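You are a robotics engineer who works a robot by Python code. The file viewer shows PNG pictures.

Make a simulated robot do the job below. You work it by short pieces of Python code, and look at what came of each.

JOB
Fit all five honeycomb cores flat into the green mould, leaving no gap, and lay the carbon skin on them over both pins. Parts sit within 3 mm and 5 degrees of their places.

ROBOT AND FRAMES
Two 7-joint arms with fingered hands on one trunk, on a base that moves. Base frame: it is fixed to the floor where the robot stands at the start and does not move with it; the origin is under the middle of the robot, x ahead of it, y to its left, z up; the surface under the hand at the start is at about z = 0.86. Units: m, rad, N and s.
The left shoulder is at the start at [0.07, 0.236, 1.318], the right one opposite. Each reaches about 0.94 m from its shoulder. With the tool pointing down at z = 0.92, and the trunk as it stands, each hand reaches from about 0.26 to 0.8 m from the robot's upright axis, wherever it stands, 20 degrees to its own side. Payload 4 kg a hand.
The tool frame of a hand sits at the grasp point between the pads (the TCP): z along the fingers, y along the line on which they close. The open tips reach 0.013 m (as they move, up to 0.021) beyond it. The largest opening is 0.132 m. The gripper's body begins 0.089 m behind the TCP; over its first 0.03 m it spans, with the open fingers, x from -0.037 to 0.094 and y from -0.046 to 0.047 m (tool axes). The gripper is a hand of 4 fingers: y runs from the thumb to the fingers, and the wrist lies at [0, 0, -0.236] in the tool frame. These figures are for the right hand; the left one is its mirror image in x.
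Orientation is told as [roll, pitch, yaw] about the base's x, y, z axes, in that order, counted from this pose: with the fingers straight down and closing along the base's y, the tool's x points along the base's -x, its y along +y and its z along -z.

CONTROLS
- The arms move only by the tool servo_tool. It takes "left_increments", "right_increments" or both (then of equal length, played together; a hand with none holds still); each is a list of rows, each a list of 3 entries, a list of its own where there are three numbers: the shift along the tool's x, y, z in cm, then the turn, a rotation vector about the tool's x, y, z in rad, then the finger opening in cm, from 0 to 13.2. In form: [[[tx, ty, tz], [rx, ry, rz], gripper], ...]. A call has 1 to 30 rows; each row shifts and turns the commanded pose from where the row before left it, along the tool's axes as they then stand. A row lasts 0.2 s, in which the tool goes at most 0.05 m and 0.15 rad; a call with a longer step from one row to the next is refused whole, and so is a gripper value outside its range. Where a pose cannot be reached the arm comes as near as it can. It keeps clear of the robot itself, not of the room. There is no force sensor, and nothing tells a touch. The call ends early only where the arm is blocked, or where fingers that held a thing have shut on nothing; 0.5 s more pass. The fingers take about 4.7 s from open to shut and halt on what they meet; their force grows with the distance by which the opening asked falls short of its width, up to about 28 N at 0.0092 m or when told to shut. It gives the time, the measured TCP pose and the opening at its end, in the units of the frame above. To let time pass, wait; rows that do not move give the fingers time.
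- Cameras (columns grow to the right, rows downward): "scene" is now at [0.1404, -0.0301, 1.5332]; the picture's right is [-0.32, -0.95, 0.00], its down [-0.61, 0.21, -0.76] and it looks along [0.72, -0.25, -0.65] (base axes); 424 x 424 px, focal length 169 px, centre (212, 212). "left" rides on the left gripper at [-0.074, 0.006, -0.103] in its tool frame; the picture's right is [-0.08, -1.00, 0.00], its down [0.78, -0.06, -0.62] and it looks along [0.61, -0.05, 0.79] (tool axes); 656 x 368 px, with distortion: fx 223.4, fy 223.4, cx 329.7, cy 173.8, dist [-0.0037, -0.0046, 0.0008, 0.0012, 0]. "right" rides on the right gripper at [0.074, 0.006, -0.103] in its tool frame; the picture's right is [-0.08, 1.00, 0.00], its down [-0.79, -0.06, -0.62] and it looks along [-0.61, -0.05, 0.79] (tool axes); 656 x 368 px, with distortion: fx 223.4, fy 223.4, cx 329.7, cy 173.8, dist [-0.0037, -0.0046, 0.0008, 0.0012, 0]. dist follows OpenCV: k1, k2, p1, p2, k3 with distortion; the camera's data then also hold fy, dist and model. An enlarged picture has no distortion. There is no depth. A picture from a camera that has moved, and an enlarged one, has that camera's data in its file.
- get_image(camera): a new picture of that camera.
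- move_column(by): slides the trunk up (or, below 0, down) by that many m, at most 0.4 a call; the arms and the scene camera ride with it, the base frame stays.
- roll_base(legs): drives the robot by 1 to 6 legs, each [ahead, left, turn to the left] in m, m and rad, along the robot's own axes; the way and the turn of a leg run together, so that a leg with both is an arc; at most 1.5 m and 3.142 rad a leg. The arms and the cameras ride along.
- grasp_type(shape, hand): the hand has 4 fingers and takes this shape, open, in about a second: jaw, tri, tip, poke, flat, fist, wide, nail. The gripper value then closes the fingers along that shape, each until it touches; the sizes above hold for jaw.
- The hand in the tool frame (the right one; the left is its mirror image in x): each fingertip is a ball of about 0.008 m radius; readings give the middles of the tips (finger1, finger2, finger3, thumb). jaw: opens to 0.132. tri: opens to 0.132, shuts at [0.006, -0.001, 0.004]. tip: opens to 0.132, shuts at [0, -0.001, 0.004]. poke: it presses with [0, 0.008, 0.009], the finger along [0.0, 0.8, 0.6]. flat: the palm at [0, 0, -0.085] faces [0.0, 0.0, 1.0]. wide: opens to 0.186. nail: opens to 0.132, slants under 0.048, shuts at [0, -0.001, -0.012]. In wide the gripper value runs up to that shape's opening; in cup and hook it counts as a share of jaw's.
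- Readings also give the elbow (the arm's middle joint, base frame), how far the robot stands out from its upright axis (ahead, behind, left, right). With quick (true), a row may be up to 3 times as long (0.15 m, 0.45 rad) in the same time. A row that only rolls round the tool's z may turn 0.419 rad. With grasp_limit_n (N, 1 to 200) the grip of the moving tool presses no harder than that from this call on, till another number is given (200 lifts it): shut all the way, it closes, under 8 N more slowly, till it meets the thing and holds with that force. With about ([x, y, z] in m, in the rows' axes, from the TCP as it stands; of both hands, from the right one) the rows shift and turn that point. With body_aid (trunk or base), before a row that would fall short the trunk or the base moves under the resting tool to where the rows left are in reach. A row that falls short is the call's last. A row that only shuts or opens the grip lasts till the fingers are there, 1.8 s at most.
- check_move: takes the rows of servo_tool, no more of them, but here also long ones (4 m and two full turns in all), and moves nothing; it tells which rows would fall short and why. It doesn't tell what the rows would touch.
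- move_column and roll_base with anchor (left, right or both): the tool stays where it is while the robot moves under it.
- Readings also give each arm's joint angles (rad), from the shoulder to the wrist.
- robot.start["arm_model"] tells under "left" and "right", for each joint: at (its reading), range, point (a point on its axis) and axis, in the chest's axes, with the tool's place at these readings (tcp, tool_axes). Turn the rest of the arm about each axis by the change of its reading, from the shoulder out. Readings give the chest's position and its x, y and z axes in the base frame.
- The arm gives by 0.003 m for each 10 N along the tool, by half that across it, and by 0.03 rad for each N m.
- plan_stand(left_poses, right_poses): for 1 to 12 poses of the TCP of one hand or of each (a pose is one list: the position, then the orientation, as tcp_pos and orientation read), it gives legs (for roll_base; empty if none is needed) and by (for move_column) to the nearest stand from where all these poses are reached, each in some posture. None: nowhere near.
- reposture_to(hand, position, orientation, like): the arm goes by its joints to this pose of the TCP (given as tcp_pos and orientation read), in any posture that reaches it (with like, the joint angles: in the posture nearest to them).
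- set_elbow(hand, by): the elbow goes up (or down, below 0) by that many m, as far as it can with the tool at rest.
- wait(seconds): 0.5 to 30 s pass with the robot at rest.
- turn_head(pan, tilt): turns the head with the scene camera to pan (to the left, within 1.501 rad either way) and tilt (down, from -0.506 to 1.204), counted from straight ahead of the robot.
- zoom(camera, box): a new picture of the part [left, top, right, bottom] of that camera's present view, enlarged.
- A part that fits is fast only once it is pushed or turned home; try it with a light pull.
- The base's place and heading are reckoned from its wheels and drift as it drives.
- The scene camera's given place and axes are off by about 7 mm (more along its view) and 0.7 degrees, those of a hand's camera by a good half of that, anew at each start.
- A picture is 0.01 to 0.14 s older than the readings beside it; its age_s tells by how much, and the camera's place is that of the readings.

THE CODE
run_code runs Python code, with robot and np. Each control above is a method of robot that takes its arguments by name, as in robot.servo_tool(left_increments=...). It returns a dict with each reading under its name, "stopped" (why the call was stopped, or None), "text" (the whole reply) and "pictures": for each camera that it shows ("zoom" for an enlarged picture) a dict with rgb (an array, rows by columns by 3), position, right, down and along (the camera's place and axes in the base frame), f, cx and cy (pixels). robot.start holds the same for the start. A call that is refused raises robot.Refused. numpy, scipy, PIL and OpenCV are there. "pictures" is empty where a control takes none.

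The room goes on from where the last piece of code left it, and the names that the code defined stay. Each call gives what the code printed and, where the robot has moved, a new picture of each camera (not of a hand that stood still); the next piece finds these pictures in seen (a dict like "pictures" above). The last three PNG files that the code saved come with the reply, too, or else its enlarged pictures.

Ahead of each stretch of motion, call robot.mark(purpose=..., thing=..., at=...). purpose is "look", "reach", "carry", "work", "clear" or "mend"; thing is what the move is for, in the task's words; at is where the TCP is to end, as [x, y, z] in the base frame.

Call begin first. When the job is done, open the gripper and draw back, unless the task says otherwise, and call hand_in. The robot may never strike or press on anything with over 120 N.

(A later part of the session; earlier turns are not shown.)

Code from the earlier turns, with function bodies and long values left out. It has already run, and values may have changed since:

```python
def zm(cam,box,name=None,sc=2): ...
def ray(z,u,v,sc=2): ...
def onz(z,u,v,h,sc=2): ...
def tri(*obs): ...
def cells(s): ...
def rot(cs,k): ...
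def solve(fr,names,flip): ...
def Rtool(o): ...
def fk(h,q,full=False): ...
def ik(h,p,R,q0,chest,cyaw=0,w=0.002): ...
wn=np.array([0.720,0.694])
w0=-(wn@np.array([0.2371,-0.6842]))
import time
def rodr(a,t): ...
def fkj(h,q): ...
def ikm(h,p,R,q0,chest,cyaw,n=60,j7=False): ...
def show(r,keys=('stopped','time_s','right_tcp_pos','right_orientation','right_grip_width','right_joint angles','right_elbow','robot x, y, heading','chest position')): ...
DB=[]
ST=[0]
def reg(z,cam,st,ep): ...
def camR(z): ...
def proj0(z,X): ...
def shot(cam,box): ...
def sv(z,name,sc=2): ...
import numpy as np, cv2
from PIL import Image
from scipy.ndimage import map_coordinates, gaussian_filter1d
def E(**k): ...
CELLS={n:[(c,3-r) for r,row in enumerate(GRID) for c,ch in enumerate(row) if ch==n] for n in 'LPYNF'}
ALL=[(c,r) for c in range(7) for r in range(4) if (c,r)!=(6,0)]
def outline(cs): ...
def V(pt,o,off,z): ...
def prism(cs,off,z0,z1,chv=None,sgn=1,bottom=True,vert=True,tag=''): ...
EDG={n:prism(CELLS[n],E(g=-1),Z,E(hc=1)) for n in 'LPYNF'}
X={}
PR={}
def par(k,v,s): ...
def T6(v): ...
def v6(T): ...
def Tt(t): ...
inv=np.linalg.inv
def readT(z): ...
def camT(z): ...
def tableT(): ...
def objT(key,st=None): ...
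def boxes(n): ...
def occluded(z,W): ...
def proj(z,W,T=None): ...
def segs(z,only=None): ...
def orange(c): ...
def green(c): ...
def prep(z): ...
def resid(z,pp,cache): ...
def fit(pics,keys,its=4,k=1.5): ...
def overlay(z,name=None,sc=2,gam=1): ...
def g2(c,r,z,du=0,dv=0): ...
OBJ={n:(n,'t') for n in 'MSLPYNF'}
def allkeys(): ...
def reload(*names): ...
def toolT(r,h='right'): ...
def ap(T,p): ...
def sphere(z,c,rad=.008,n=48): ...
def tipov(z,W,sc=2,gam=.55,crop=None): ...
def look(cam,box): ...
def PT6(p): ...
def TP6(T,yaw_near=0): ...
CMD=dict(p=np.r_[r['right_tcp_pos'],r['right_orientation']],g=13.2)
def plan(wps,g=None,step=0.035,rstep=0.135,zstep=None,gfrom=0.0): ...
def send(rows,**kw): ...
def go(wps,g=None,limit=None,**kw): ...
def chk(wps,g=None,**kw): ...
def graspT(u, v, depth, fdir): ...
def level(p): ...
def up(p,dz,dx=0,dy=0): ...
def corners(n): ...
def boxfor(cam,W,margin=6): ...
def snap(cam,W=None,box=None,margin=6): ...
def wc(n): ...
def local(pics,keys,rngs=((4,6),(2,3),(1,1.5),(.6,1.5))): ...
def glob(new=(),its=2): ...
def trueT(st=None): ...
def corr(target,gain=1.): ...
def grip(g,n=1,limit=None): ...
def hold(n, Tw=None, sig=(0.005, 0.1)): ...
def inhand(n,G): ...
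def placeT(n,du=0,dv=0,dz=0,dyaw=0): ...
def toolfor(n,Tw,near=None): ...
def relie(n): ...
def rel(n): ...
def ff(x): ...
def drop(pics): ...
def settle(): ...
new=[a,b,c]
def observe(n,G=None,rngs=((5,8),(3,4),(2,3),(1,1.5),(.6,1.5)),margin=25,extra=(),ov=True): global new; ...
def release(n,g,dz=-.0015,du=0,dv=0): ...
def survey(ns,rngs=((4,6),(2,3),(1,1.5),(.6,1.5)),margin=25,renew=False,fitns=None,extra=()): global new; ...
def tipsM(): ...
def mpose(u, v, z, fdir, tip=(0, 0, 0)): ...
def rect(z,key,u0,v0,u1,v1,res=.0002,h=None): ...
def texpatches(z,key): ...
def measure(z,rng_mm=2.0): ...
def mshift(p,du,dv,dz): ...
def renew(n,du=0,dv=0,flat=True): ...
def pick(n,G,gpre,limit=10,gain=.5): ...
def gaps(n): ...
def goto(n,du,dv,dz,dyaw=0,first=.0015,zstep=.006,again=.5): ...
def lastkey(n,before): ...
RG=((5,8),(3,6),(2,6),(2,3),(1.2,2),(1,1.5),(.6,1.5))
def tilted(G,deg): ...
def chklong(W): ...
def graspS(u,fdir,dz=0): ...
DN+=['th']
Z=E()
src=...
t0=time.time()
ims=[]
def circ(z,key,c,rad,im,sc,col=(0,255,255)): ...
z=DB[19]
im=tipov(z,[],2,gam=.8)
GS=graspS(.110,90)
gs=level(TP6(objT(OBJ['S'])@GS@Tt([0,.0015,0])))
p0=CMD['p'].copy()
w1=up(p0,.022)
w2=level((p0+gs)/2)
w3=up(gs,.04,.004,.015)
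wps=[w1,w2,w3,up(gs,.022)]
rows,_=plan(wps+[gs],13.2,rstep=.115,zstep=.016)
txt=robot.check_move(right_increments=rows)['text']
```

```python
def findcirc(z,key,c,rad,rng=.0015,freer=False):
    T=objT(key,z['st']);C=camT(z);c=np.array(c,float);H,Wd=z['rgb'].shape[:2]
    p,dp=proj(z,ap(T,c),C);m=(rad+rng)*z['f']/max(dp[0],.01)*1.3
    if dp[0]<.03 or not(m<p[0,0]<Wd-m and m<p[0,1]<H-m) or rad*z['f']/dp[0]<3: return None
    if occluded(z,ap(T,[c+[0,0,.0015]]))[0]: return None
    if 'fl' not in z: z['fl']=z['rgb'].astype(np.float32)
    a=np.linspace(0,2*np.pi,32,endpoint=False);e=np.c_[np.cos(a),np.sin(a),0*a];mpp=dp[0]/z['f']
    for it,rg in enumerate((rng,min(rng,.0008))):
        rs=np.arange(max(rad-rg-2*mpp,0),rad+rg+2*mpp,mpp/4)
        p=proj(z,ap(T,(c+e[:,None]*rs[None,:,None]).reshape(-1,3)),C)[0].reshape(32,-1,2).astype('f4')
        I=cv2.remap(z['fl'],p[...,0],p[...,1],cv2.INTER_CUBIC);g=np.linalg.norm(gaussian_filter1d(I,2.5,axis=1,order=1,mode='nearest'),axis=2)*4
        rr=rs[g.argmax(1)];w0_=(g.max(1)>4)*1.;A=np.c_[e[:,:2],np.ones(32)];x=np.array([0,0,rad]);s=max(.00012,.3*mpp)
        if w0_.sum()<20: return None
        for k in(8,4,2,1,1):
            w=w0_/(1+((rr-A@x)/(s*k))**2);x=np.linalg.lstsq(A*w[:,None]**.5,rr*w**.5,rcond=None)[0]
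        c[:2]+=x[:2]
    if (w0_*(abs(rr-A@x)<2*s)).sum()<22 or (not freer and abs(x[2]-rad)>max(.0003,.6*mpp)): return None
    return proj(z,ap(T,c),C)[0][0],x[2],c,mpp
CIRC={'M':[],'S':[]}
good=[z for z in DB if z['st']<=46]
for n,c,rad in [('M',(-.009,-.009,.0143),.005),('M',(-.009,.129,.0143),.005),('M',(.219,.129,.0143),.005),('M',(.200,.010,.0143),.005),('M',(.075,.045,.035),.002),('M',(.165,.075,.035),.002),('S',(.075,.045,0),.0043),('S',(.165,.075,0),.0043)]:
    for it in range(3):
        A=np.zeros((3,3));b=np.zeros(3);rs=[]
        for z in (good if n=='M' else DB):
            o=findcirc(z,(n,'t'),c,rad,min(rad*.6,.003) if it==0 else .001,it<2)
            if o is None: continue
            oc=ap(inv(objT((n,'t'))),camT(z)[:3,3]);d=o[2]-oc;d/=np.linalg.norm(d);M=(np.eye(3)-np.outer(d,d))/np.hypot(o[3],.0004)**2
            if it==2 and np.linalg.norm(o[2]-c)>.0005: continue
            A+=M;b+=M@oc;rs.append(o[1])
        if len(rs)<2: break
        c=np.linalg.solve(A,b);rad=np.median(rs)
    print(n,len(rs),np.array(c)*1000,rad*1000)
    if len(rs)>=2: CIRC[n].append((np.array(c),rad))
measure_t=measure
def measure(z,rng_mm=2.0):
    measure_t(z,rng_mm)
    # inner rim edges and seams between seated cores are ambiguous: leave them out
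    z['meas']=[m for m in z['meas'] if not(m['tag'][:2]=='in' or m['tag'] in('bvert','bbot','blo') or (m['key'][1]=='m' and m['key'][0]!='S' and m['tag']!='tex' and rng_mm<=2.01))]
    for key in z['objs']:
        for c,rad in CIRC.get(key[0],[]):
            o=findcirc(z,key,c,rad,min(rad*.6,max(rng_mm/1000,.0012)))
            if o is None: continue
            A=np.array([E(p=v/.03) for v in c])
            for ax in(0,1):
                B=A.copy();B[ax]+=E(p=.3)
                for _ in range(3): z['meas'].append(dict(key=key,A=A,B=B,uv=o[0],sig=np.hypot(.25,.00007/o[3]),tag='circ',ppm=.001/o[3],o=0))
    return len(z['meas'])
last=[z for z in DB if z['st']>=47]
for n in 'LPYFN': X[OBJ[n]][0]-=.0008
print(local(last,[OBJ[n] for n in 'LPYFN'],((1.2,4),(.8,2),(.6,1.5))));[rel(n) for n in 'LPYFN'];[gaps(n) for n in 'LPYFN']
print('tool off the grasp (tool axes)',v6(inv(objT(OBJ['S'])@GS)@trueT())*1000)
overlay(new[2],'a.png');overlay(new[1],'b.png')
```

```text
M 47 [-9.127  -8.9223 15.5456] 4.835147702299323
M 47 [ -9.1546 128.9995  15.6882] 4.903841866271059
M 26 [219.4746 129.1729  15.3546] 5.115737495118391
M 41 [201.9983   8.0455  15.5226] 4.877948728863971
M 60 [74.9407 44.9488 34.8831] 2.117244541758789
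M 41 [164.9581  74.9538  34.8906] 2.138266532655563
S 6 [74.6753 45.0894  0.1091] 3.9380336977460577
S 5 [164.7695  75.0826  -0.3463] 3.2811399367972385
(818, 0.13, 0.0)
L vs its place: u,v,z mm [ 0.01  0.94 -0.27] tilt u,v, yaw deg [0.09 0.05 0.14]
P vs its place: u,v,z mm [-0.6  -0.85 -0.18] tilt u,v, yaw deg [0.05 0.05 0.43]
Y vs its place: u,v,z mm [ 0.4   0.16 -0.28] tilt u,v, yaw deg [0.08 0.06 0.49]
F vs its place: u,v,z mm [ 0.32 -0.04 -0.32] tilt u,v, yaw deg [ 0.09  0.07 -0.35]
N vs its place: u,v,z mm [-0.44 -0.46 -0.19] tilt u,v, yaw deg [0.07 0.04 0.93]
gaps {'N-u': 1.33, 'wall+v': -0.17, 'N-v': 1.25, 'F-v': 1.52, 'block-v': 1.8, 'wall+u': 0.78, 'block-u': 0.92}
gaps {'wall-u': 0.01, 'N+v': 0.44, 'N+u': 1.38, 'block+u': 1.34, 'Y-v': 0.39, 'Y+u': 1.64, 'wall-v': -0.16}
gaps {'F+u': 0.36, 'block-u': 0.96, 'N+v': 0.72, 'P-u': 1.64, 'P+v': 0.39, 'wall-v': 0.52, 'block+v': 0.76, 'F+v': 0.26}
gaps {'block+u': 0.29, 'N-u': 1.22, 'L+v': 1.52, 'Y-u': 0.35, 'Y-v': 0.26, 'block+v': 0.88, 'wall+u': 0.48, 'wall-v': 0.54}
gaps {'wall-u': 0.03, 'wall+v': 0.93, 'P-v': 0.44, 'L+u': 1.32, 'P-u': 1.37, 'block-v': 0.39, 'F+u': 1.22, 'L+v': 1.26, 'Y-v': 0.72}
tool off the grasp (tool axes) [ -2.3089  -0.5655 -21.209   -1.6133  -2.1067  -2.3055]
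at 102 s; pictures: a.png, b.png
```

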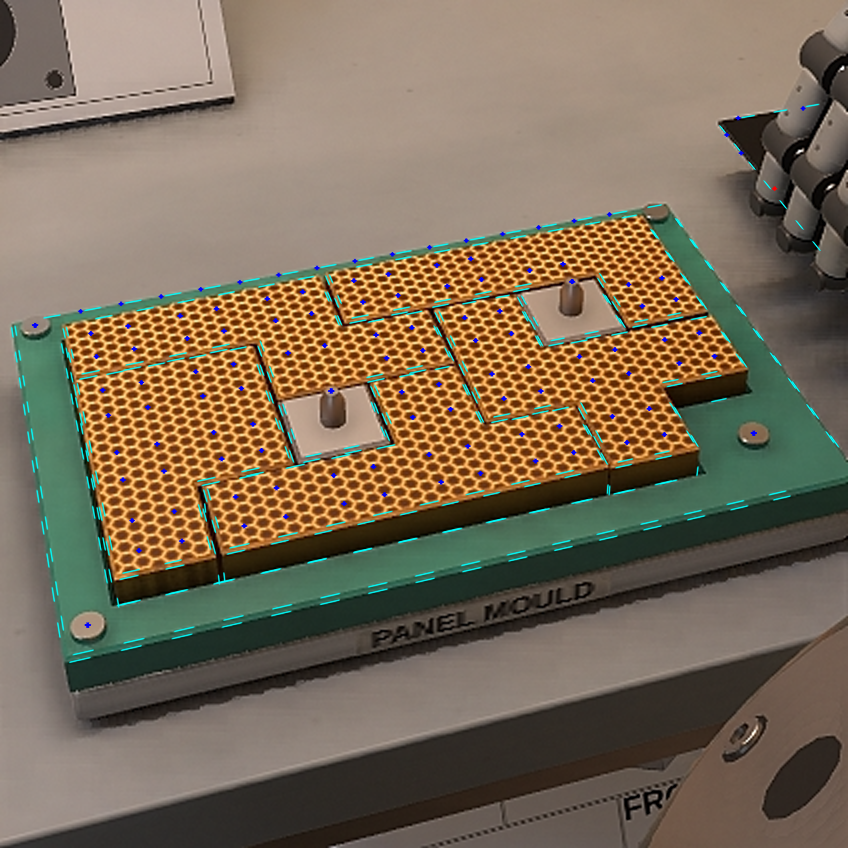

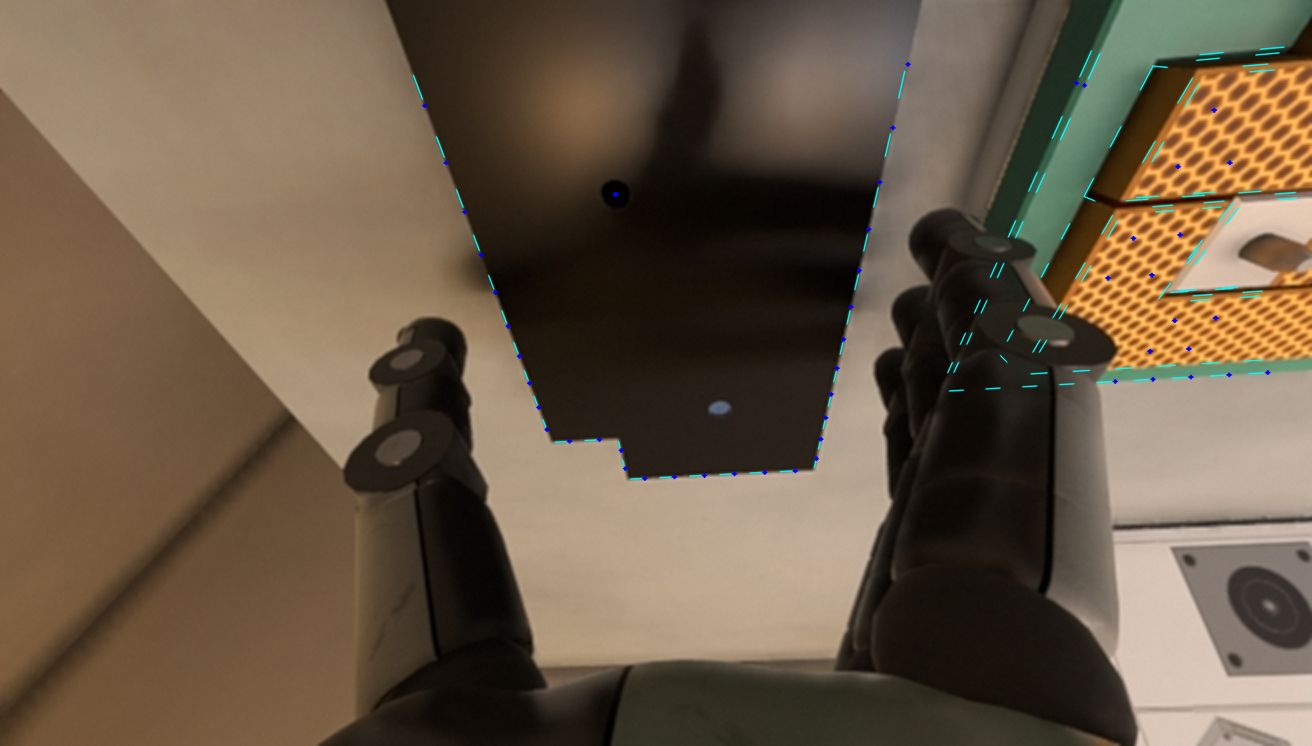

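```python
CIRC['S']=[]
h1=look('right',[248,58,358,120]);h2=look('right',[303,171,413,233]);row=[]
for z,c in((h1,(.075,.045)),(h2,(.165,.075))):
    I=rect(z,('S','t'),c[0]-.0075,c[1]-.0075,c[0]+.00749,c[1]+.00749,.000025,h=0)[0];I=(255*(I.clip(0,255)/255)**.5).astype('uint8')[::-1].copy()
    for rr in(160,200): cv2.circle(I,(300,299),rr,(0,255,255),1,cv2.LINE_AA)
    row.append(I)
Image.fromarray(np.hstack(row)).save('c.png')
GS=graspS(.111,90);GS[2,3]=.003-.0007
t=corr(level(TP6(objT(OBJ['S'])@GS@Tt([0,.0015,0]))),.8);w=t.copy();w[2]=CMD['p'][2]-.005
r=go([w,t],13.2,zstep=.012)
survey('S',RG,fitns='');off=v6(inv(objT(OBJ['S'])@GS)@trueT());print(off*1000)
if -.001<off[2]<.0013 and abs(off[1]-.0015)<.002:
    r=grip(0,1,10);observe('S',GS,RG)
```

```text
st 49 rows 4 stopped None t 103.1 tcp [ 0.4907 -0.3665  0.8851  0.001   0.     -0.2   ] err mm/mrad [ 1.3 -1.6 -3.   2.1 -0.9  2. ] grip 0.1318 q [0.674, 2.506, -0.991, 1.993, -1.199, 0.588, 0.609] elbow [0.2007, -0.3556, 1.2548] chest z 1.0393
(320, 0.09, 0.0)
[-0.6145  1.0634  0.322  -1.0018 -1.6197 -0.6921]
st 50 grip 0.1129 None t 104.8 [0.4902, -0.3663, 0.8865] [[0.0226, 0.0627, 0.0046], [-0.0003, 0.063, 0.0049], [-0.0226, 0.0631, 0.0055], [-0.0003, -0.0687, 0.0032]]
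(307, 0.09, 0.0) sd [0.18 0.06 0.05 1.65 0.95 0.54]
tool vs planned grasp mm [-0.52  2.75  0.81] deg [ 0.51 -0.25  0.11]
tips in part frame mm [[89.1, 125.4, -3.8], [112.0, 125.7, -4.0], [134.3, 125.8, -4.5], [111.7, -6.0, -1.1]]
S vs its place: u,v,z mm [227.64  15.23  11.49] tilt u,v, yaw deg [ 0.32  0.48 90.19]
at 105 s; pictures: scene, right, c.png, a.png, b.png
```

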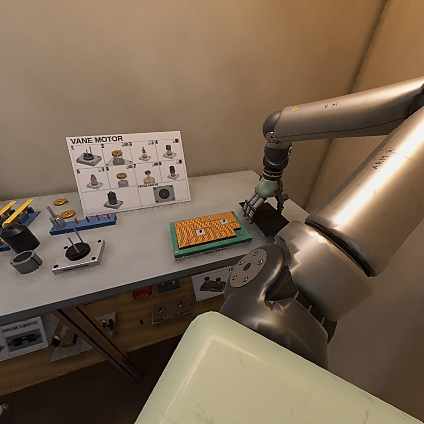

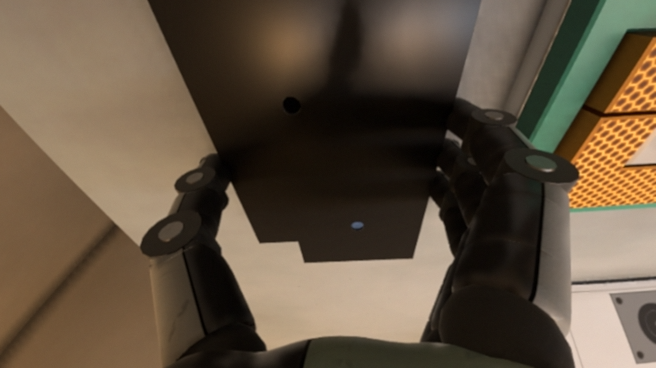

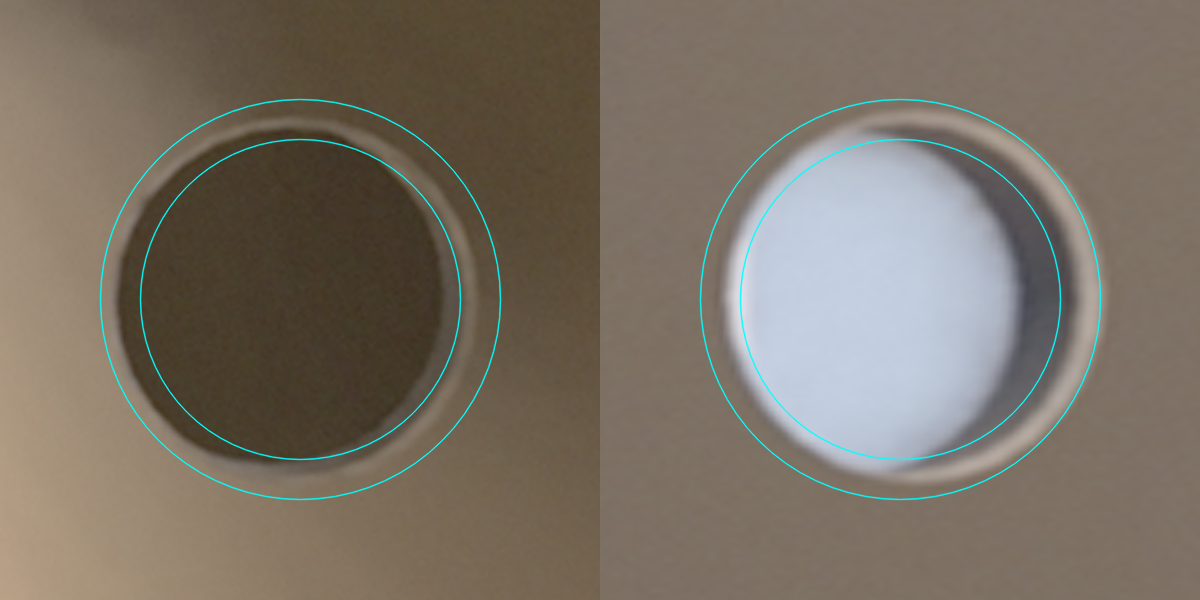

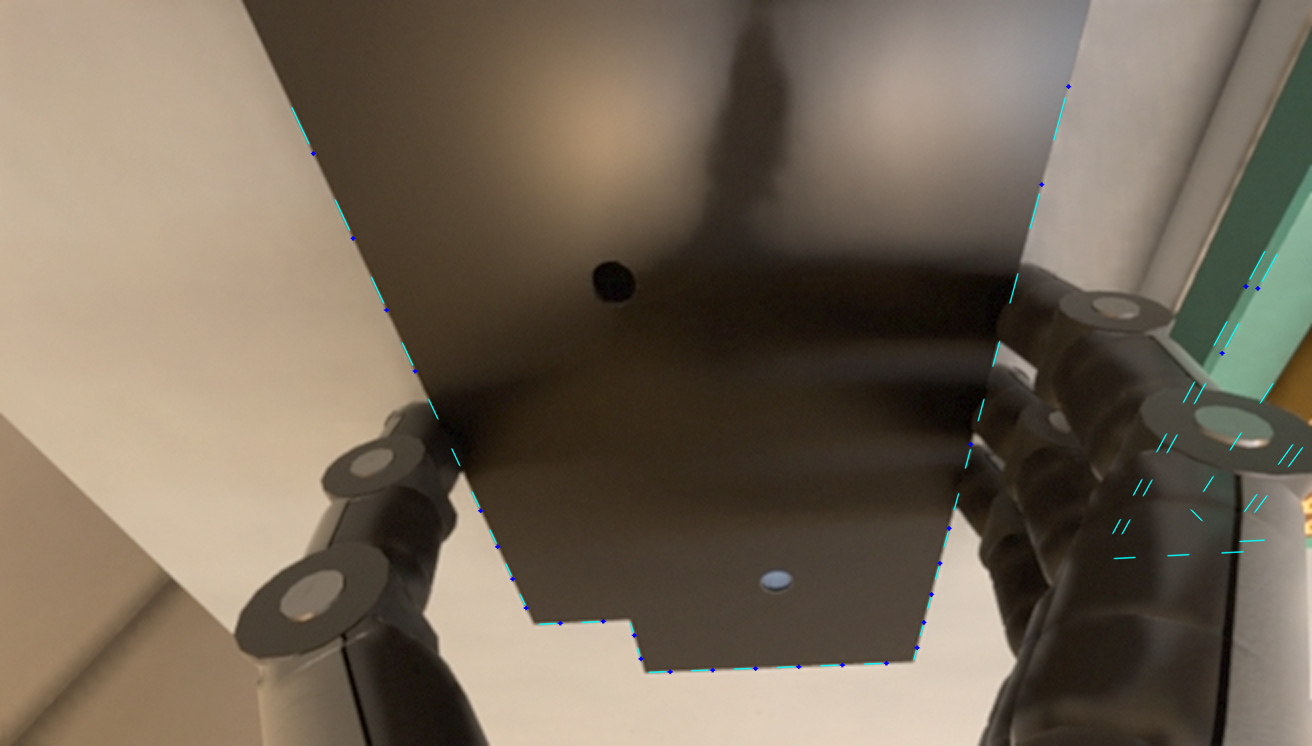

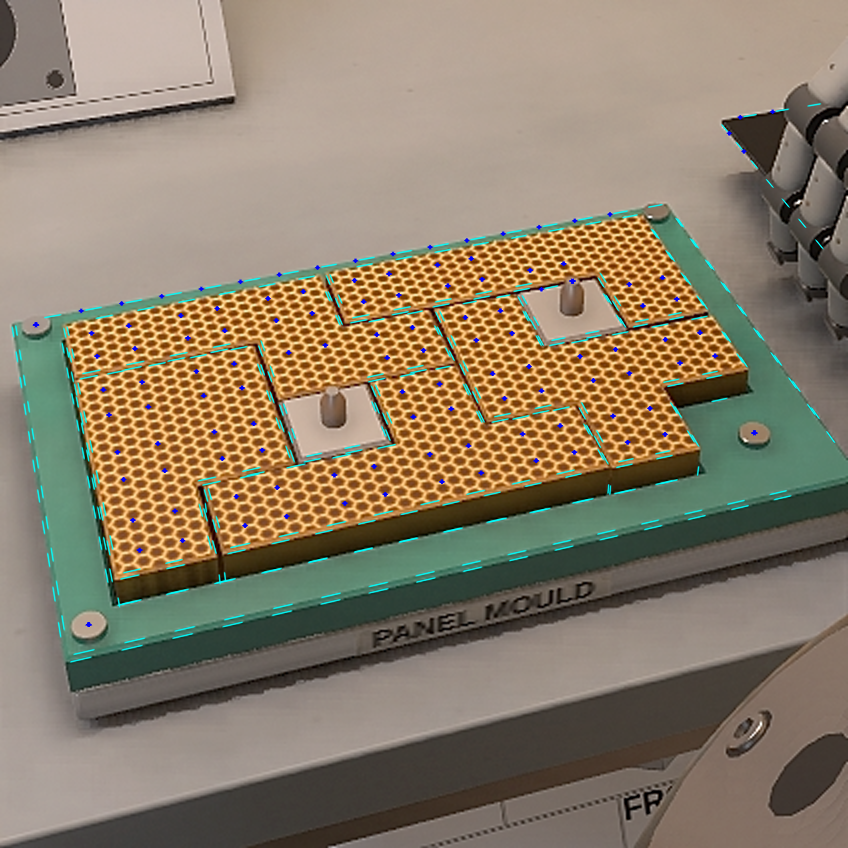

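```python
hov=toolfor('S',placeT('S',0,0,.0415),-1.77);print(hov)
robot.mark(purpose='carry',thing='carbon skin',at=up(hov,-.015)[:3].tolist())
p0=CMD['p'].copy()
r=go([up(p0,.008,.0,.001)],zstep=.008)
observe('S',GS,RG)
w1=up(p0,.031,.004,.02);w1[5]-=.05
w2=(p0+hov)/2;w2[2]=.931;w2[0]+=.005
w3=mshift(hov,5,0,10);w3[5]+=.04
wps=[w1,w2,w3,hov];chk(wps+[up(hov,-.016)],rstep=.11,zstep=.012)
```

```text
[ 0.511  -0.1493  0.9169 -0.0099 -0.0045 -1.7735]
st 51 rows 3 stopped None t 105.8 tcp [ 0.4905 -0.3655  0.8948  0.001  -0.002  -0.2   ] err mm/mrad [ 1.1 -1.6 -1.3  2.1 -2.9  2. ] grip 0.1123 q [0.668, 2.517, -0.974, 1.99, -1.208, 0.606, 0.606] elbow [0.1965, -0.3521, 1.2573] chest z 1.0393
(311, 0.08, 0.0) sd [0.18 0.06 0.05 1.64 0.94 0.54]
tool vs planned grasp mm [-0.52  2.73  0.93] deg [ 0.48 -0.12  0.12]
tips in part frame mm [[89.1, 125.4, -3.8], [112.0, 125.7, -4.1], [134.3, 125.7, -4.6], [111.7, -6.0, -1.3]]
S vs its place: u,v,z mm [227.    15.42  19.45] tilt u,v, yaw deg [ 0.5   0.37 90.17]
19 every row is in reach
right fingertips at the last pose, as now bent (base frame): [[0.578, -0.14, 0.893], [0.574, -0.163, 0.893], [0.569, -0.185, 0.893], [0.444, -0.136, 0.896]]
at 106 s; pictures: scene, right, a.png, b.png
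```

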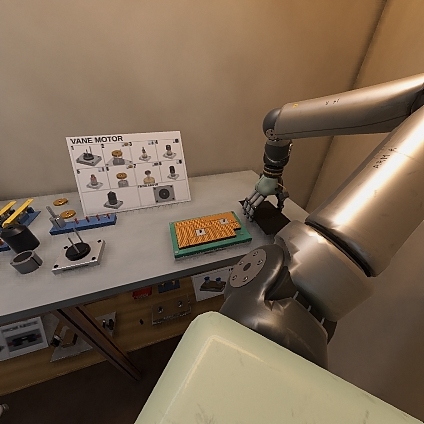

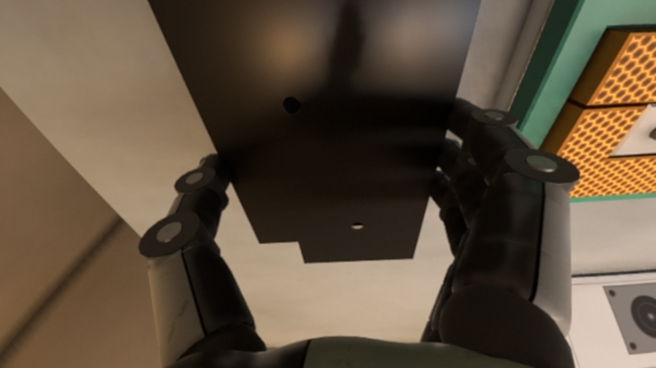

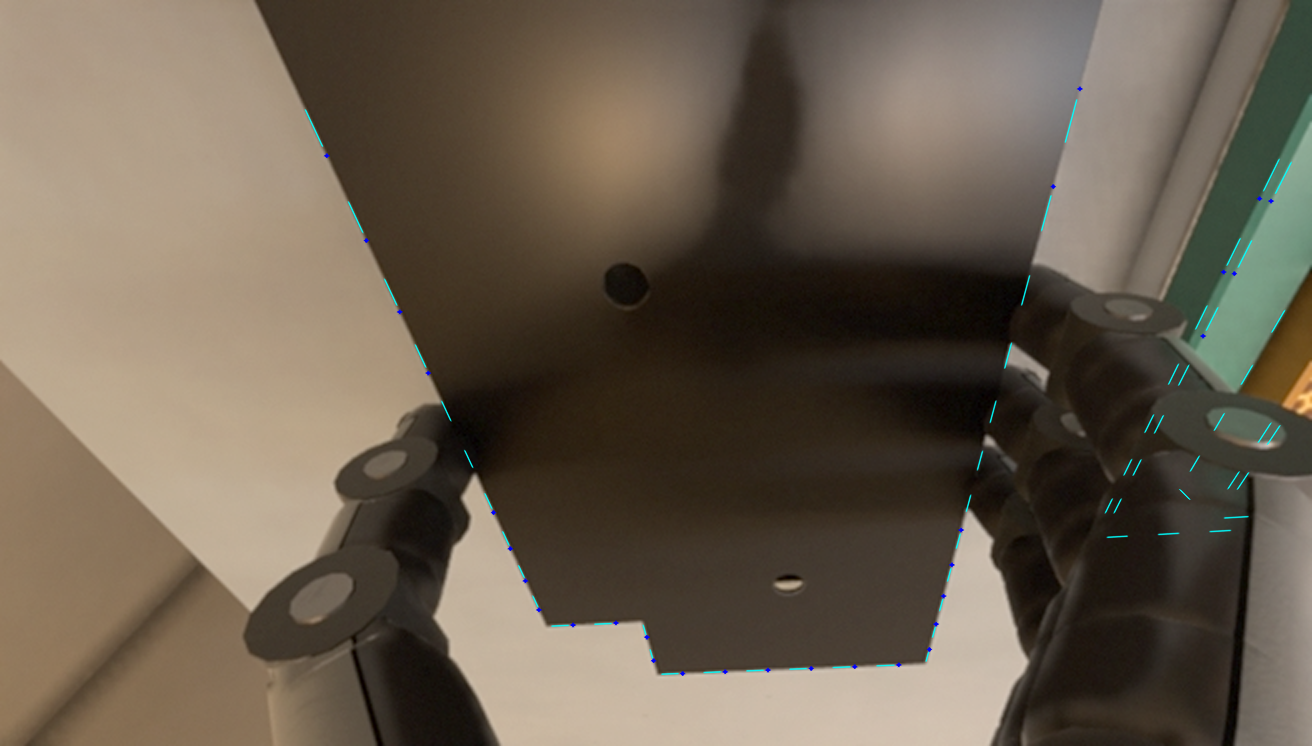

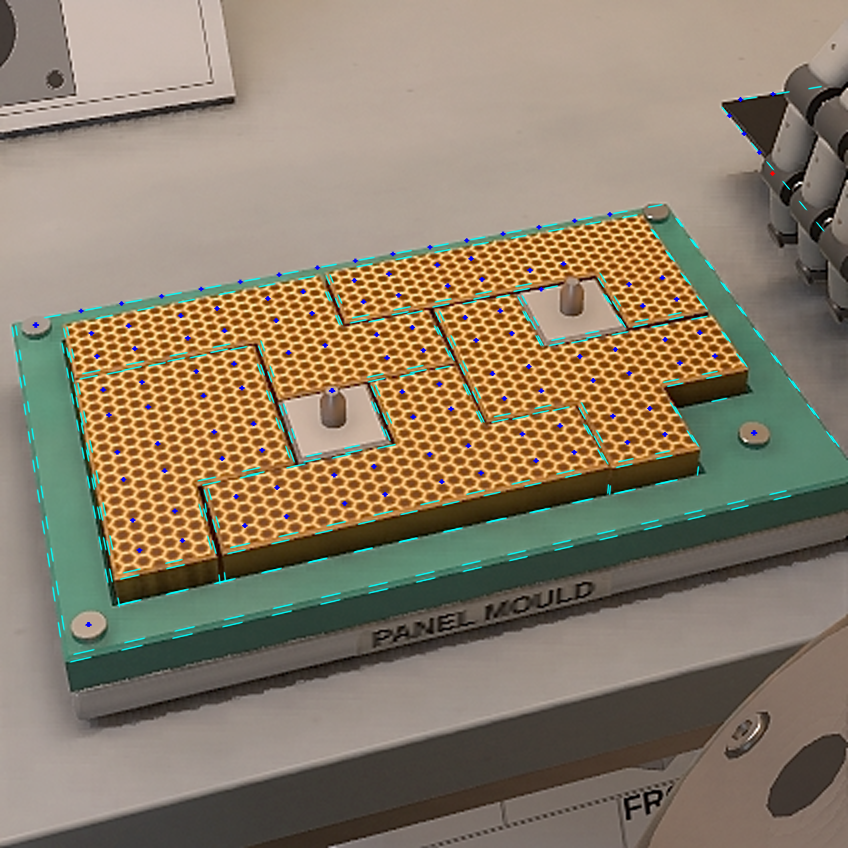

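```python
r=go(wps,rstep=.11,zstep=.012)
def holes():
    T=inv(objT(OBJ['M']))@objT(OBJ['S'],ST[0]);c=np.array([[.075,.045,0],[.165,.075,0]]);o=(ap(T,c)-c)*1000;print('holes vs pins (u,v) and top height mm',o.round(2).tolist());return o
observe('S',GS,RG);holes();print(tipsM());overlay(new[1],'c.png',gam=.7)
```

```text
st 52 rows 18 stopped None t 109.8 tcp [ 0.5129 -0.1504  0.9142 -0.01   -0.005  -1.773 ] err mm/mrad [ 1.9 -1.1 -2.7 -0.1 -0.5  0.5] grip 0.1123 q [0.447, 2.297, -0.279, 2.264, -1.314, 0.66, 2.88] elbow [0.2864, -0.3399, 1.2527] chest z 1.0389
(108, 0.29, 0.03) sd [0.18 0.06 0.05 1.46 0.85 0.56]
tool vs planned grasp mm [-0.7   2.54  0.88] deg [ 0.19 -0.01  0.13]
tips in part frame mm [[89.2, 125.3, -3.4], [112.1, 125.5, -3.7], [134.4, 125.6, -4.3], [111.8, -6.2, -1.6]]
S vs its place: u,v,z mm [ 3.18  3.08 39.82] tilt u,v, yaw deg [-0.4  -0.12  0.08]
holes vs pins (u,v) and top height mm [[3.2, 3.05, 39.88], [3.16, 3.17, 39.86]]
[[ 92.3 128.3  36. ]
 [115.2 128.6  35.7]
 [137.5 128.7  35.2]
 [115.1  -3.1  38.8]]
at 110 s; pictures: scene, right, a.png, b.png, c.png
```

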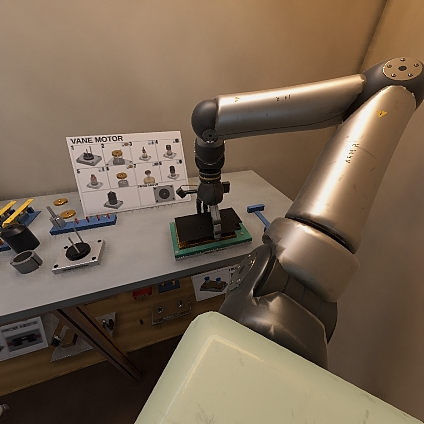

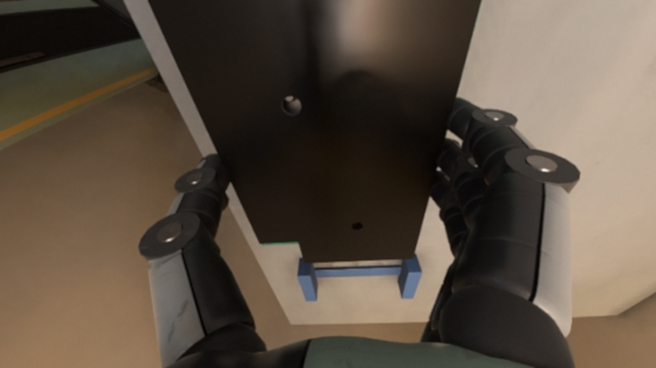

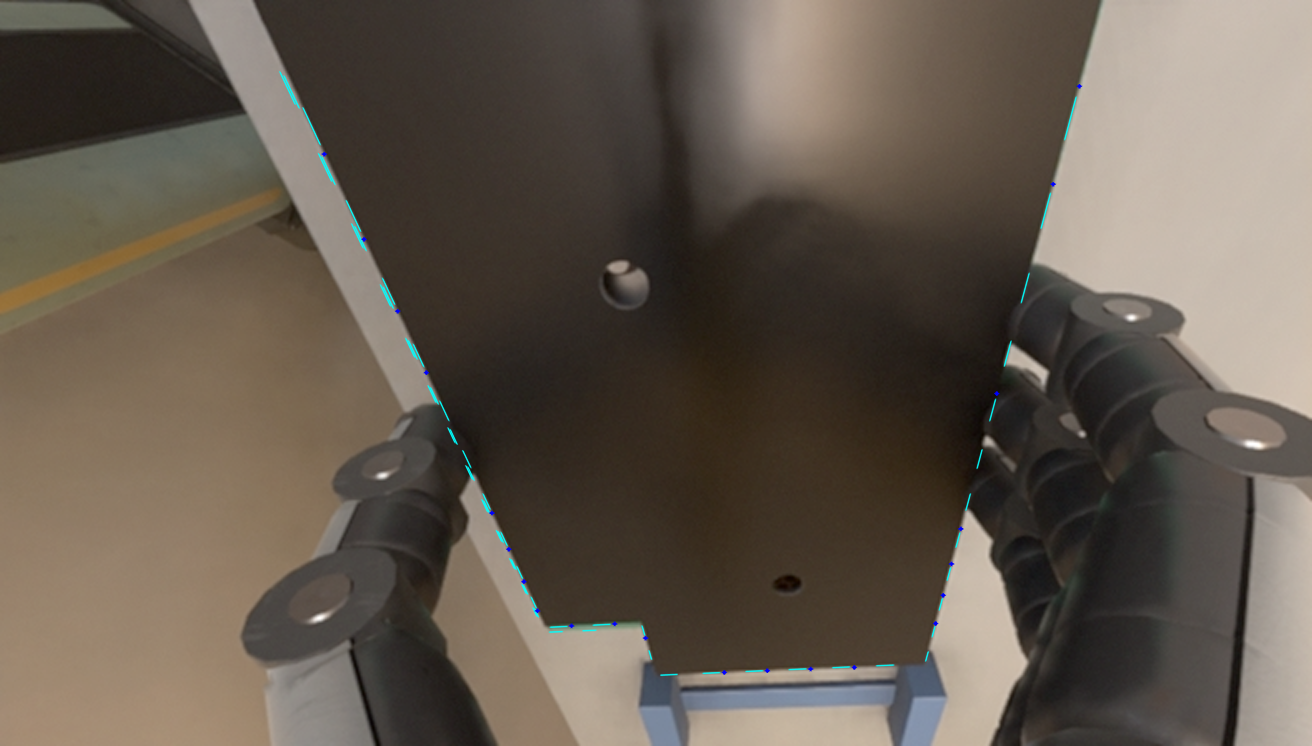

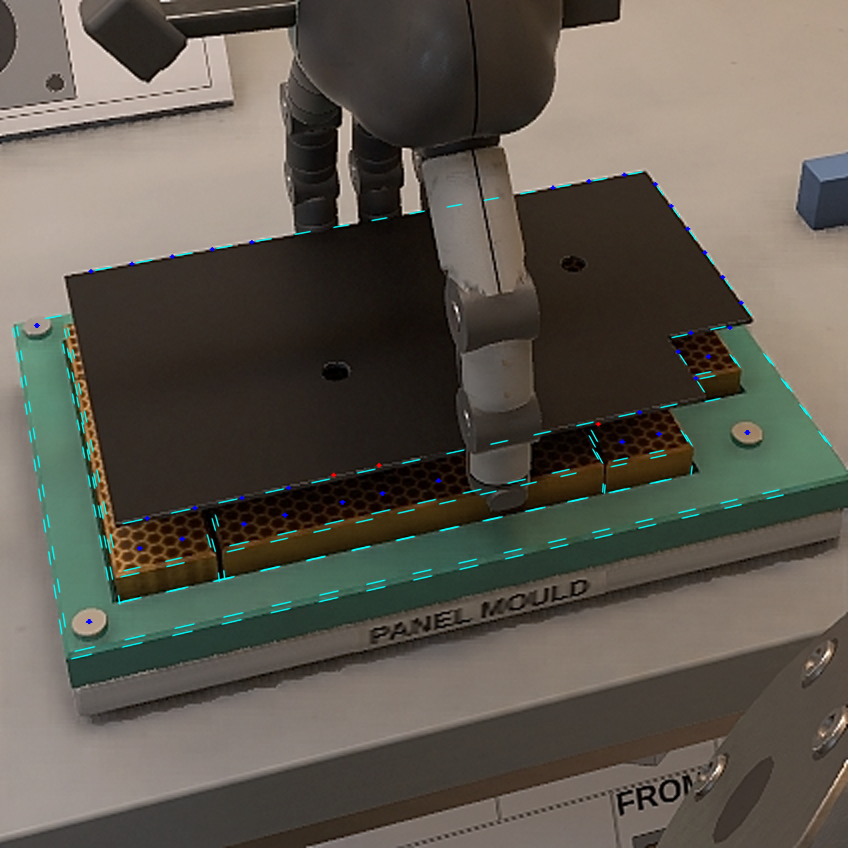

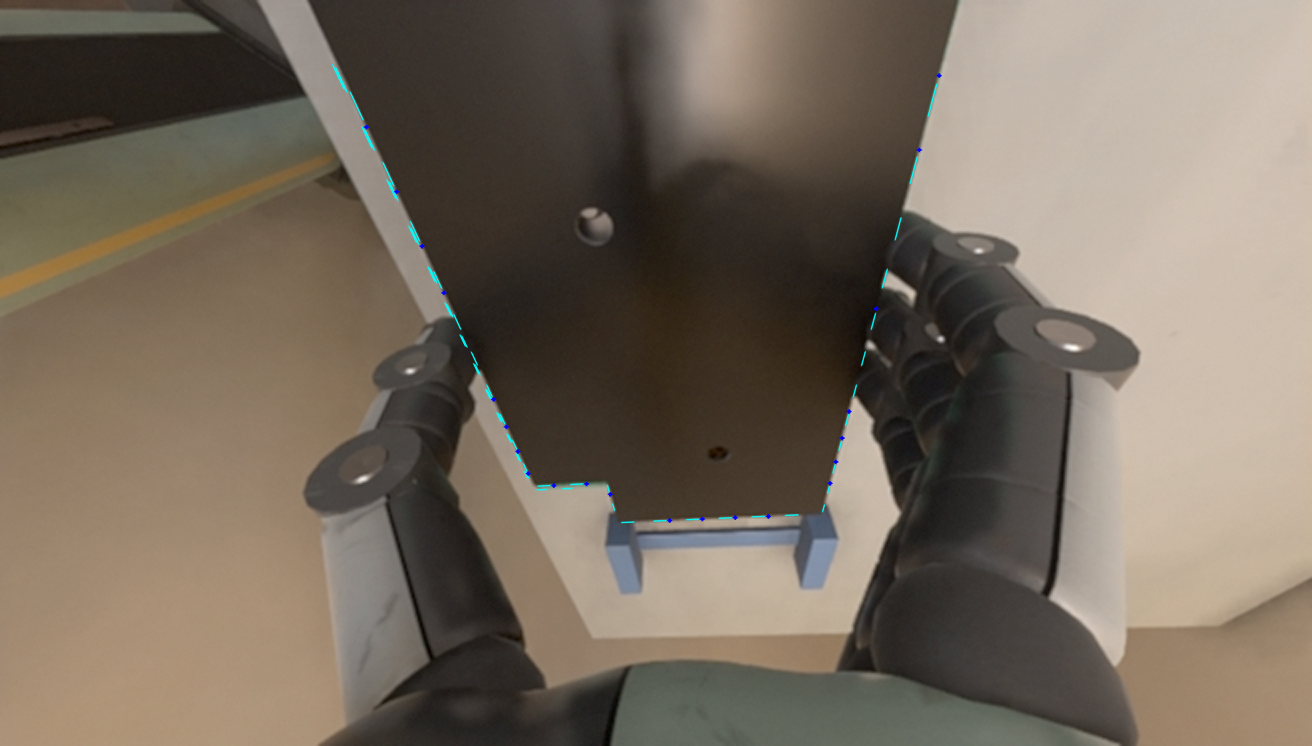

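```python
def holeviews(name='a.png'):
    global hv
    hv=[snap('right',box=[236,74,346,136]),snap('right',box=[302,195,412,257])];ims=[]
    for z,c,sc,hw in((hv[0],(.075,.045),3,90),(hv[1],(.165,.075),4,67.5),(new[2],(.075,.045),12,22.5),(new[2],(.165,.075),12,22.5)):
        im=tipov(z,[],sc,gam=.55);circ(z,OBJ['M'],(*c,.0349),.0021,im,sc,(255,0,0));circ(z,OBJ['S'],(*c,0),.0046,im,sc)
        p=((proj(z,ap(objT(OBJ['S'],z['st']),[*c,0]))[0][0]+.5)*sc).astype(int);ims.append(im[p[1]-270:p[1]+270,p[0]-270:p[0]+270])
    Image.fromarray(np.vstack([np.hstack(ims[:2]),np.hstack(ims[2:])])).save(name)
holeviews()
```

```text
at 110 s; pictures: a.png
```

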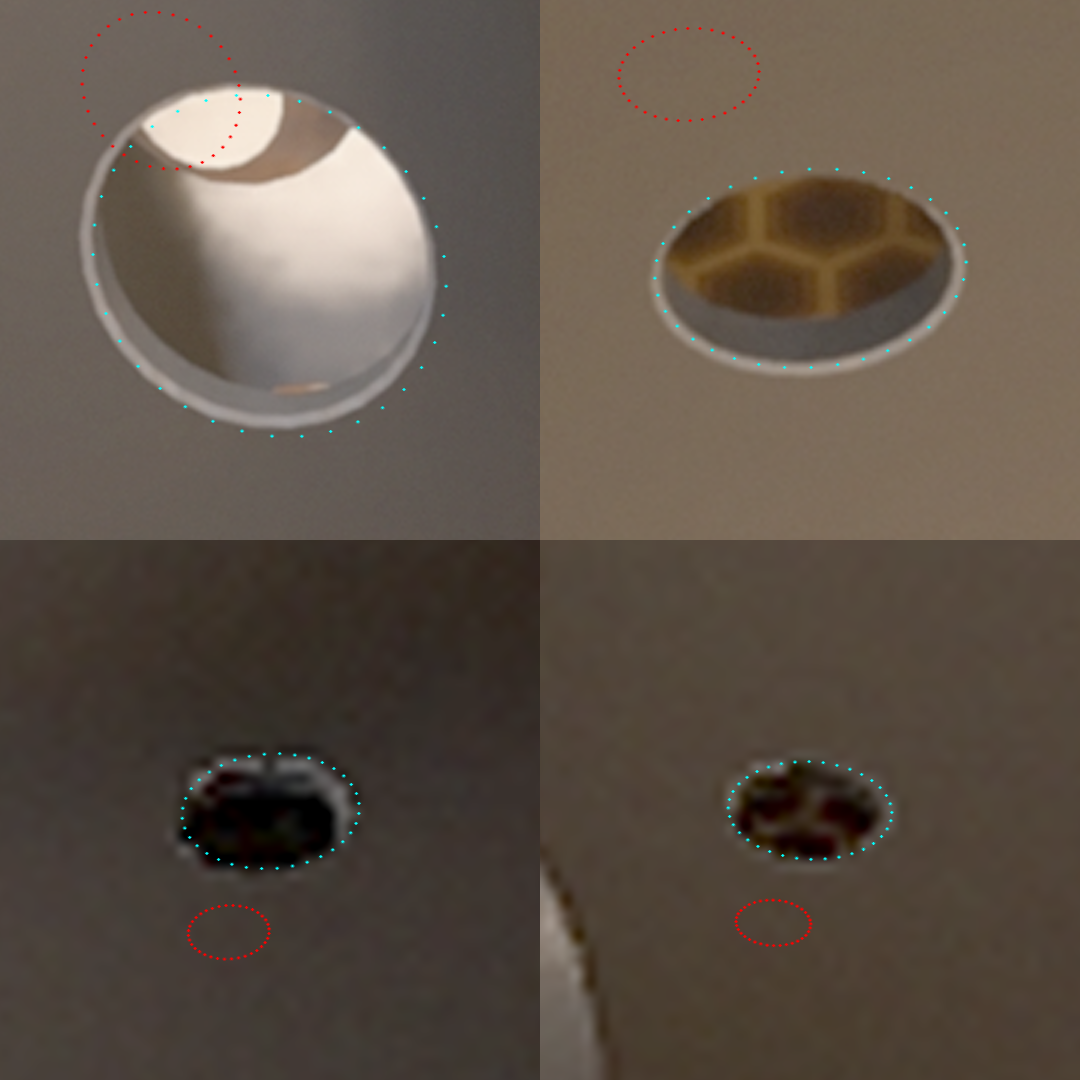

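```python
def arcfit(z,key,c,rad,rng,ridge,inside=None):
    T=objT(key,z['st']);C=camT(z);c=np.array(c,float);gr=np.log(z['rgb'].astype('f4').mean(2)+8)
    a=np.linspace(0,2*np.pi,72,endpoint=False);e=np.c_[np.cos(a),np.sin(a),0*a]
    def smp(P):
        p=proj(z,ap(T,P),C)[0].astype('f4');return cv2.remap(gr,p[None,:,0],p[None,:,1],cv2.INTER_LINEAR)[0],p
    def score(cc):
        if ridge: return np.minimum(smp(cc+e*rad)[0]-smp(cc+e*(rad+.00035))[0],.5).clip(-.5).sum()
        i,p=smp(cc+e*(rad-.00012));o,p=smp(cc+e*(rad+.00012));ok=np.ones(72,bool) if inside is None else inside(p)
        return (np.clip(i-o,-.4,.4)*ok).sum()
    for rg,n in((rng,21),(rng/8,11)):
        g=np.linspace(-rg,rg,n);S=[(score(c+[x,y,0]),x,y) for x in g for y in g];s,x,y=max(S);c=c+[x,y,0]
    return proj(z,ap(T,c),C)[0][0],s,c
def ptm(key,c,uv,sig):
    A=np.array([E(p=v/.03) for v in c]);out=[]
    for ax in(0,1):
        B=A.copy();B[ax]+=E(p=.3);out+=[dict(key=key,A=A,B=B,uv=np.array(uv),sig=sig,tag='pt',ppm=10,o=0) for _ in range(10)]
    return out
measure_c=measure
def measure(z,rng_mm=2.0):
    measure_c(z,rng_mm)
    if OBJ['S'][1]!='t' and z['cam']=='right' and z['st']>=52: z['meas']=[m for m in z['meas'] if m['tag'][:3]!='out']
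    z['meas']+=z.get('extra',[]);return len(z['meas'])
def holefit(pins=(0,)):
    k=OBJ['S']
    for j,(z,c) in enumerate(zip(hv,((.075,.045),(.165,.075)))):
        uv,s,cc=arcfit(z,k,(*c,0),.00448,.001,True);z['extra']=ptm(k,(*c,0),uv,1.5);print('hole',j,round(s,1),((cc[:2]-c)*1000).round(2))
        if j in pins:
            t=np.linspace(0,2*np.pi,40);poly=proj(z,ap(objT(k,z['st']),cc+.0041*np.c_[np.cos(t),np.sin(t),0*t]))[0].astype('f4')
            below=holes()[j,2]>35
            uv,s,cc=arcfit(z,OBJ['M'],(*c,.0349),.0021,.002,False,(lambda p:np.array([cv2.pointPolygonTest(poly,(float(q[0]),float(q[1])),False)>0 for q in p])) if below else None)
            print('pin',j,round(s,1),((cc[:2]-c)*1000).round(2))
            if s>5: z['extra']+=ptm(OBJ['M'],(*c,.0349),uv,1.5)
    print(local(new+hv,[k],((1.5,12),(1.5,5),(1,2),(.8,1.5))));inhand('S',GS);rel('S');o=holes()
    ims=[]
    for z,c,sc in((hv[0],(.075,.045),3),(hv[1],(.165,.075),4),(new[2],(.075,.045),12),(new[2],(.165,.075),12)):
        im=tipov(z,[],sc,gam=.55);circ(z,OBJ['M'],(*c,.0349),.0021,im,sc,(255,0,0));circ(z,k,(*c,0),.0046,im,sc)
        p=((proj(z,ap(objT(k,z['st']),[*c,0]))[0][0]+.5)*sc).astype(int);ims.append(im[p[1]-270:p[1]+270,p[0]-270:p[0]+270])
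    Image.fromarray(np.vstack([np.hstack(ims[:2]),np.hstack(ims[2:])])).save('a.png');overlay(new[2],'b.png',gam=.7);return o
holefit()
```

```text
hole 0 35.8 [-0.32 -0.3 ]
holes vs pins (u,v) and top height mm [[3.2, 3.05, 39.88], [3.16, 3.17, 39.86]]
pin 0 10.9 [0.2  1.15]
hole 1 15.1 [ 0.2  -0.08]
(169, 0.38, 0.01)
tool vs planned grasp mm [-0.99  2.73  0.99] deg [0.44 0.07 0.17]
tips in part frame mm [[89.6, 125.5, -3.7], [112.5, 125.7, -4.1], [134.8, 125.7, -4.7], [112.1, -6.0, -1.4]]
S vs its place: u,v,z mm [ 2.48  1.9  40.63] tilt u,v, yaw deg [-0.26 -0.19  0.06]
holes vs pins (u,v) and top height mm [[2.5, 1.87, 40.62], [2.47, 1.96, 40.77]]
at 110 s; pictures: a.png, b.png
```

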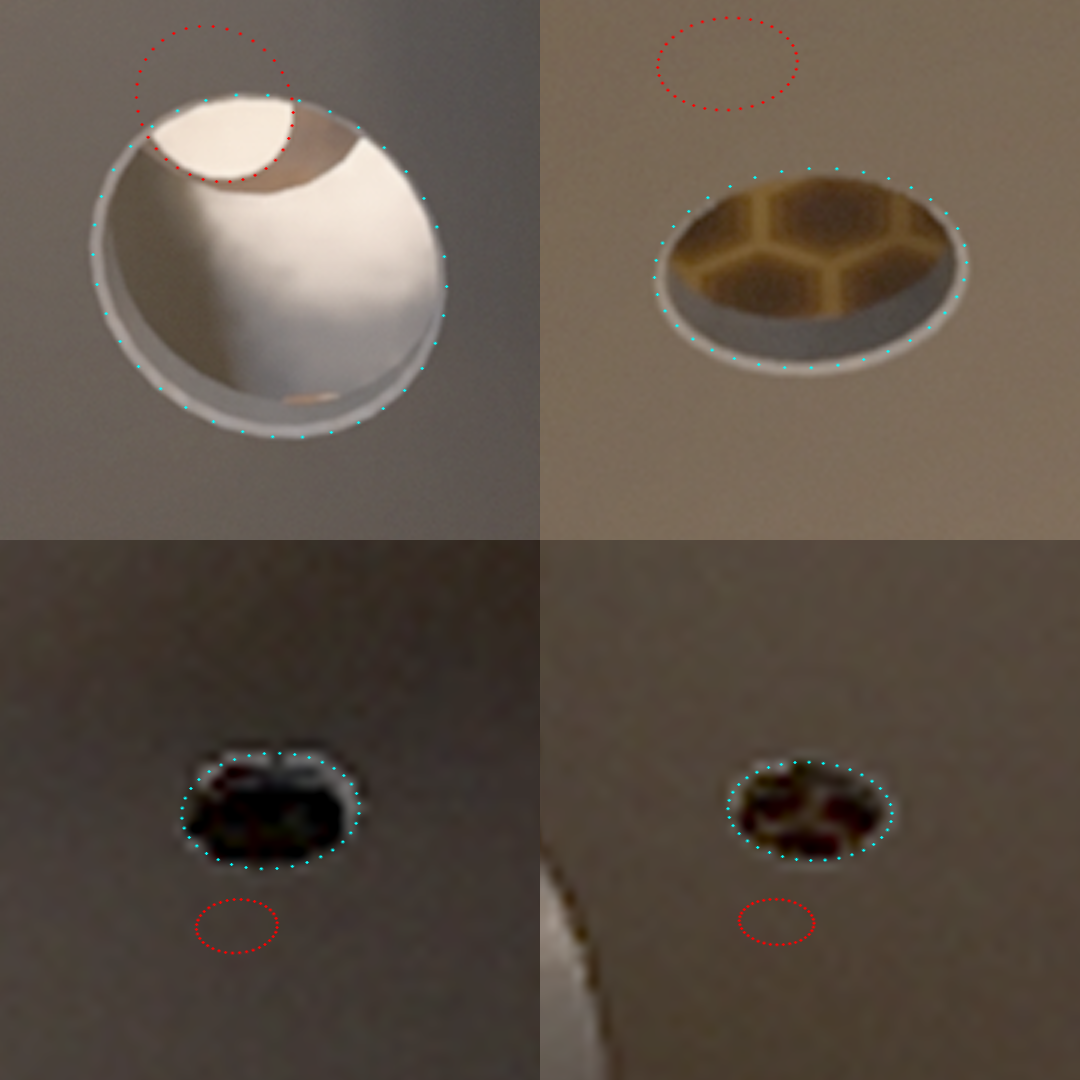

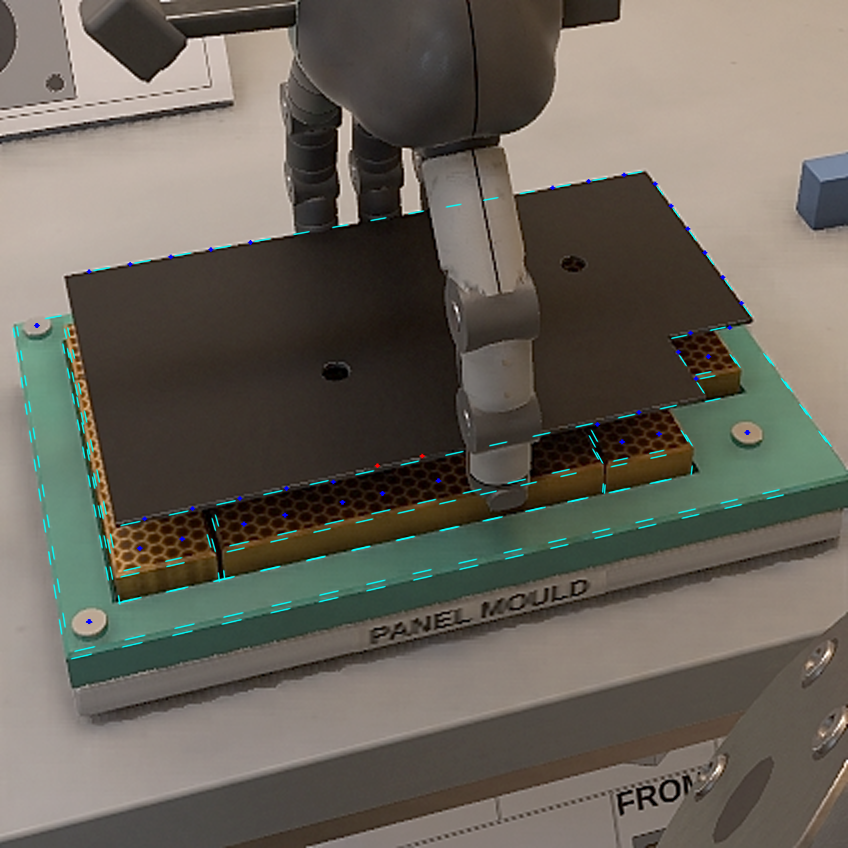

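```python
r=goto('S',0,0,.0356,first=.001,zstep=.0022)
observe('S',GS,RG,ov=False);holeviews();holefit((0,1))
```

```text
st 53 3 None 110.7 step [-1.4  2.8 -5.1  2.2  1.6 -0.5] 0.1123
(120, 0.2, 0.01) sd [0.13 0.06 0.05 1.52 0.76 0.52]
tool vs planned grasp mm [-0.88  2.69  1.04] deg [ 0.28 -0.05  0.17]
tips in part frame mm [[89.5, 125.4, -3.7], [112.4, 125.7, -3.9], [134.7, 125.7, -4.5], [112.0, -6.0, -1.6]]
S vs its place: u,v,z mm [-0.95 -0.17 35.56] tilt u,v, yaw deg [-0.28 -0.09  0.21]
hole 0 35.6 [-0.23 -0.05]
holes vs pins (u,v) and top height mm [[-0.89, -0.27, 35.6], [-1.0, 0.06, 35.59]]
pin 0 28.8 [-0.05 -0.05]
hole 1 28.6 [0.3  0.02]
holes vs pins (u,v) and top height mm [[-0.89, -0.27, 35.6], [-1.0, 0.06, 35.59]]
pin 1 28.8 [-0.25  0.15]
(212, 0.24, 0.0)
tool vs planned grasp mm [-1.08  2.73  1.1 ] deg [0.33 0.01 0.18]
tips in part frame mm [[89.7, 125.5, -3.8], [112.6, 125.7, -4.1], [134.9, 125.7, -4.7], [112.2, -6.0, -1.6]]
S vs its place: u,v,z mm [-1.08 -0.23 35.62] tilt u,v, yaw deg [-0.24 -0.18  0.11]
holes vs pins (u,v) and top height mm [[-1.04, -0.28, 35.61], [-1.1, -0.11, 35.77]]
at 111 s; pictures: scene, right, a.png, b.png
```

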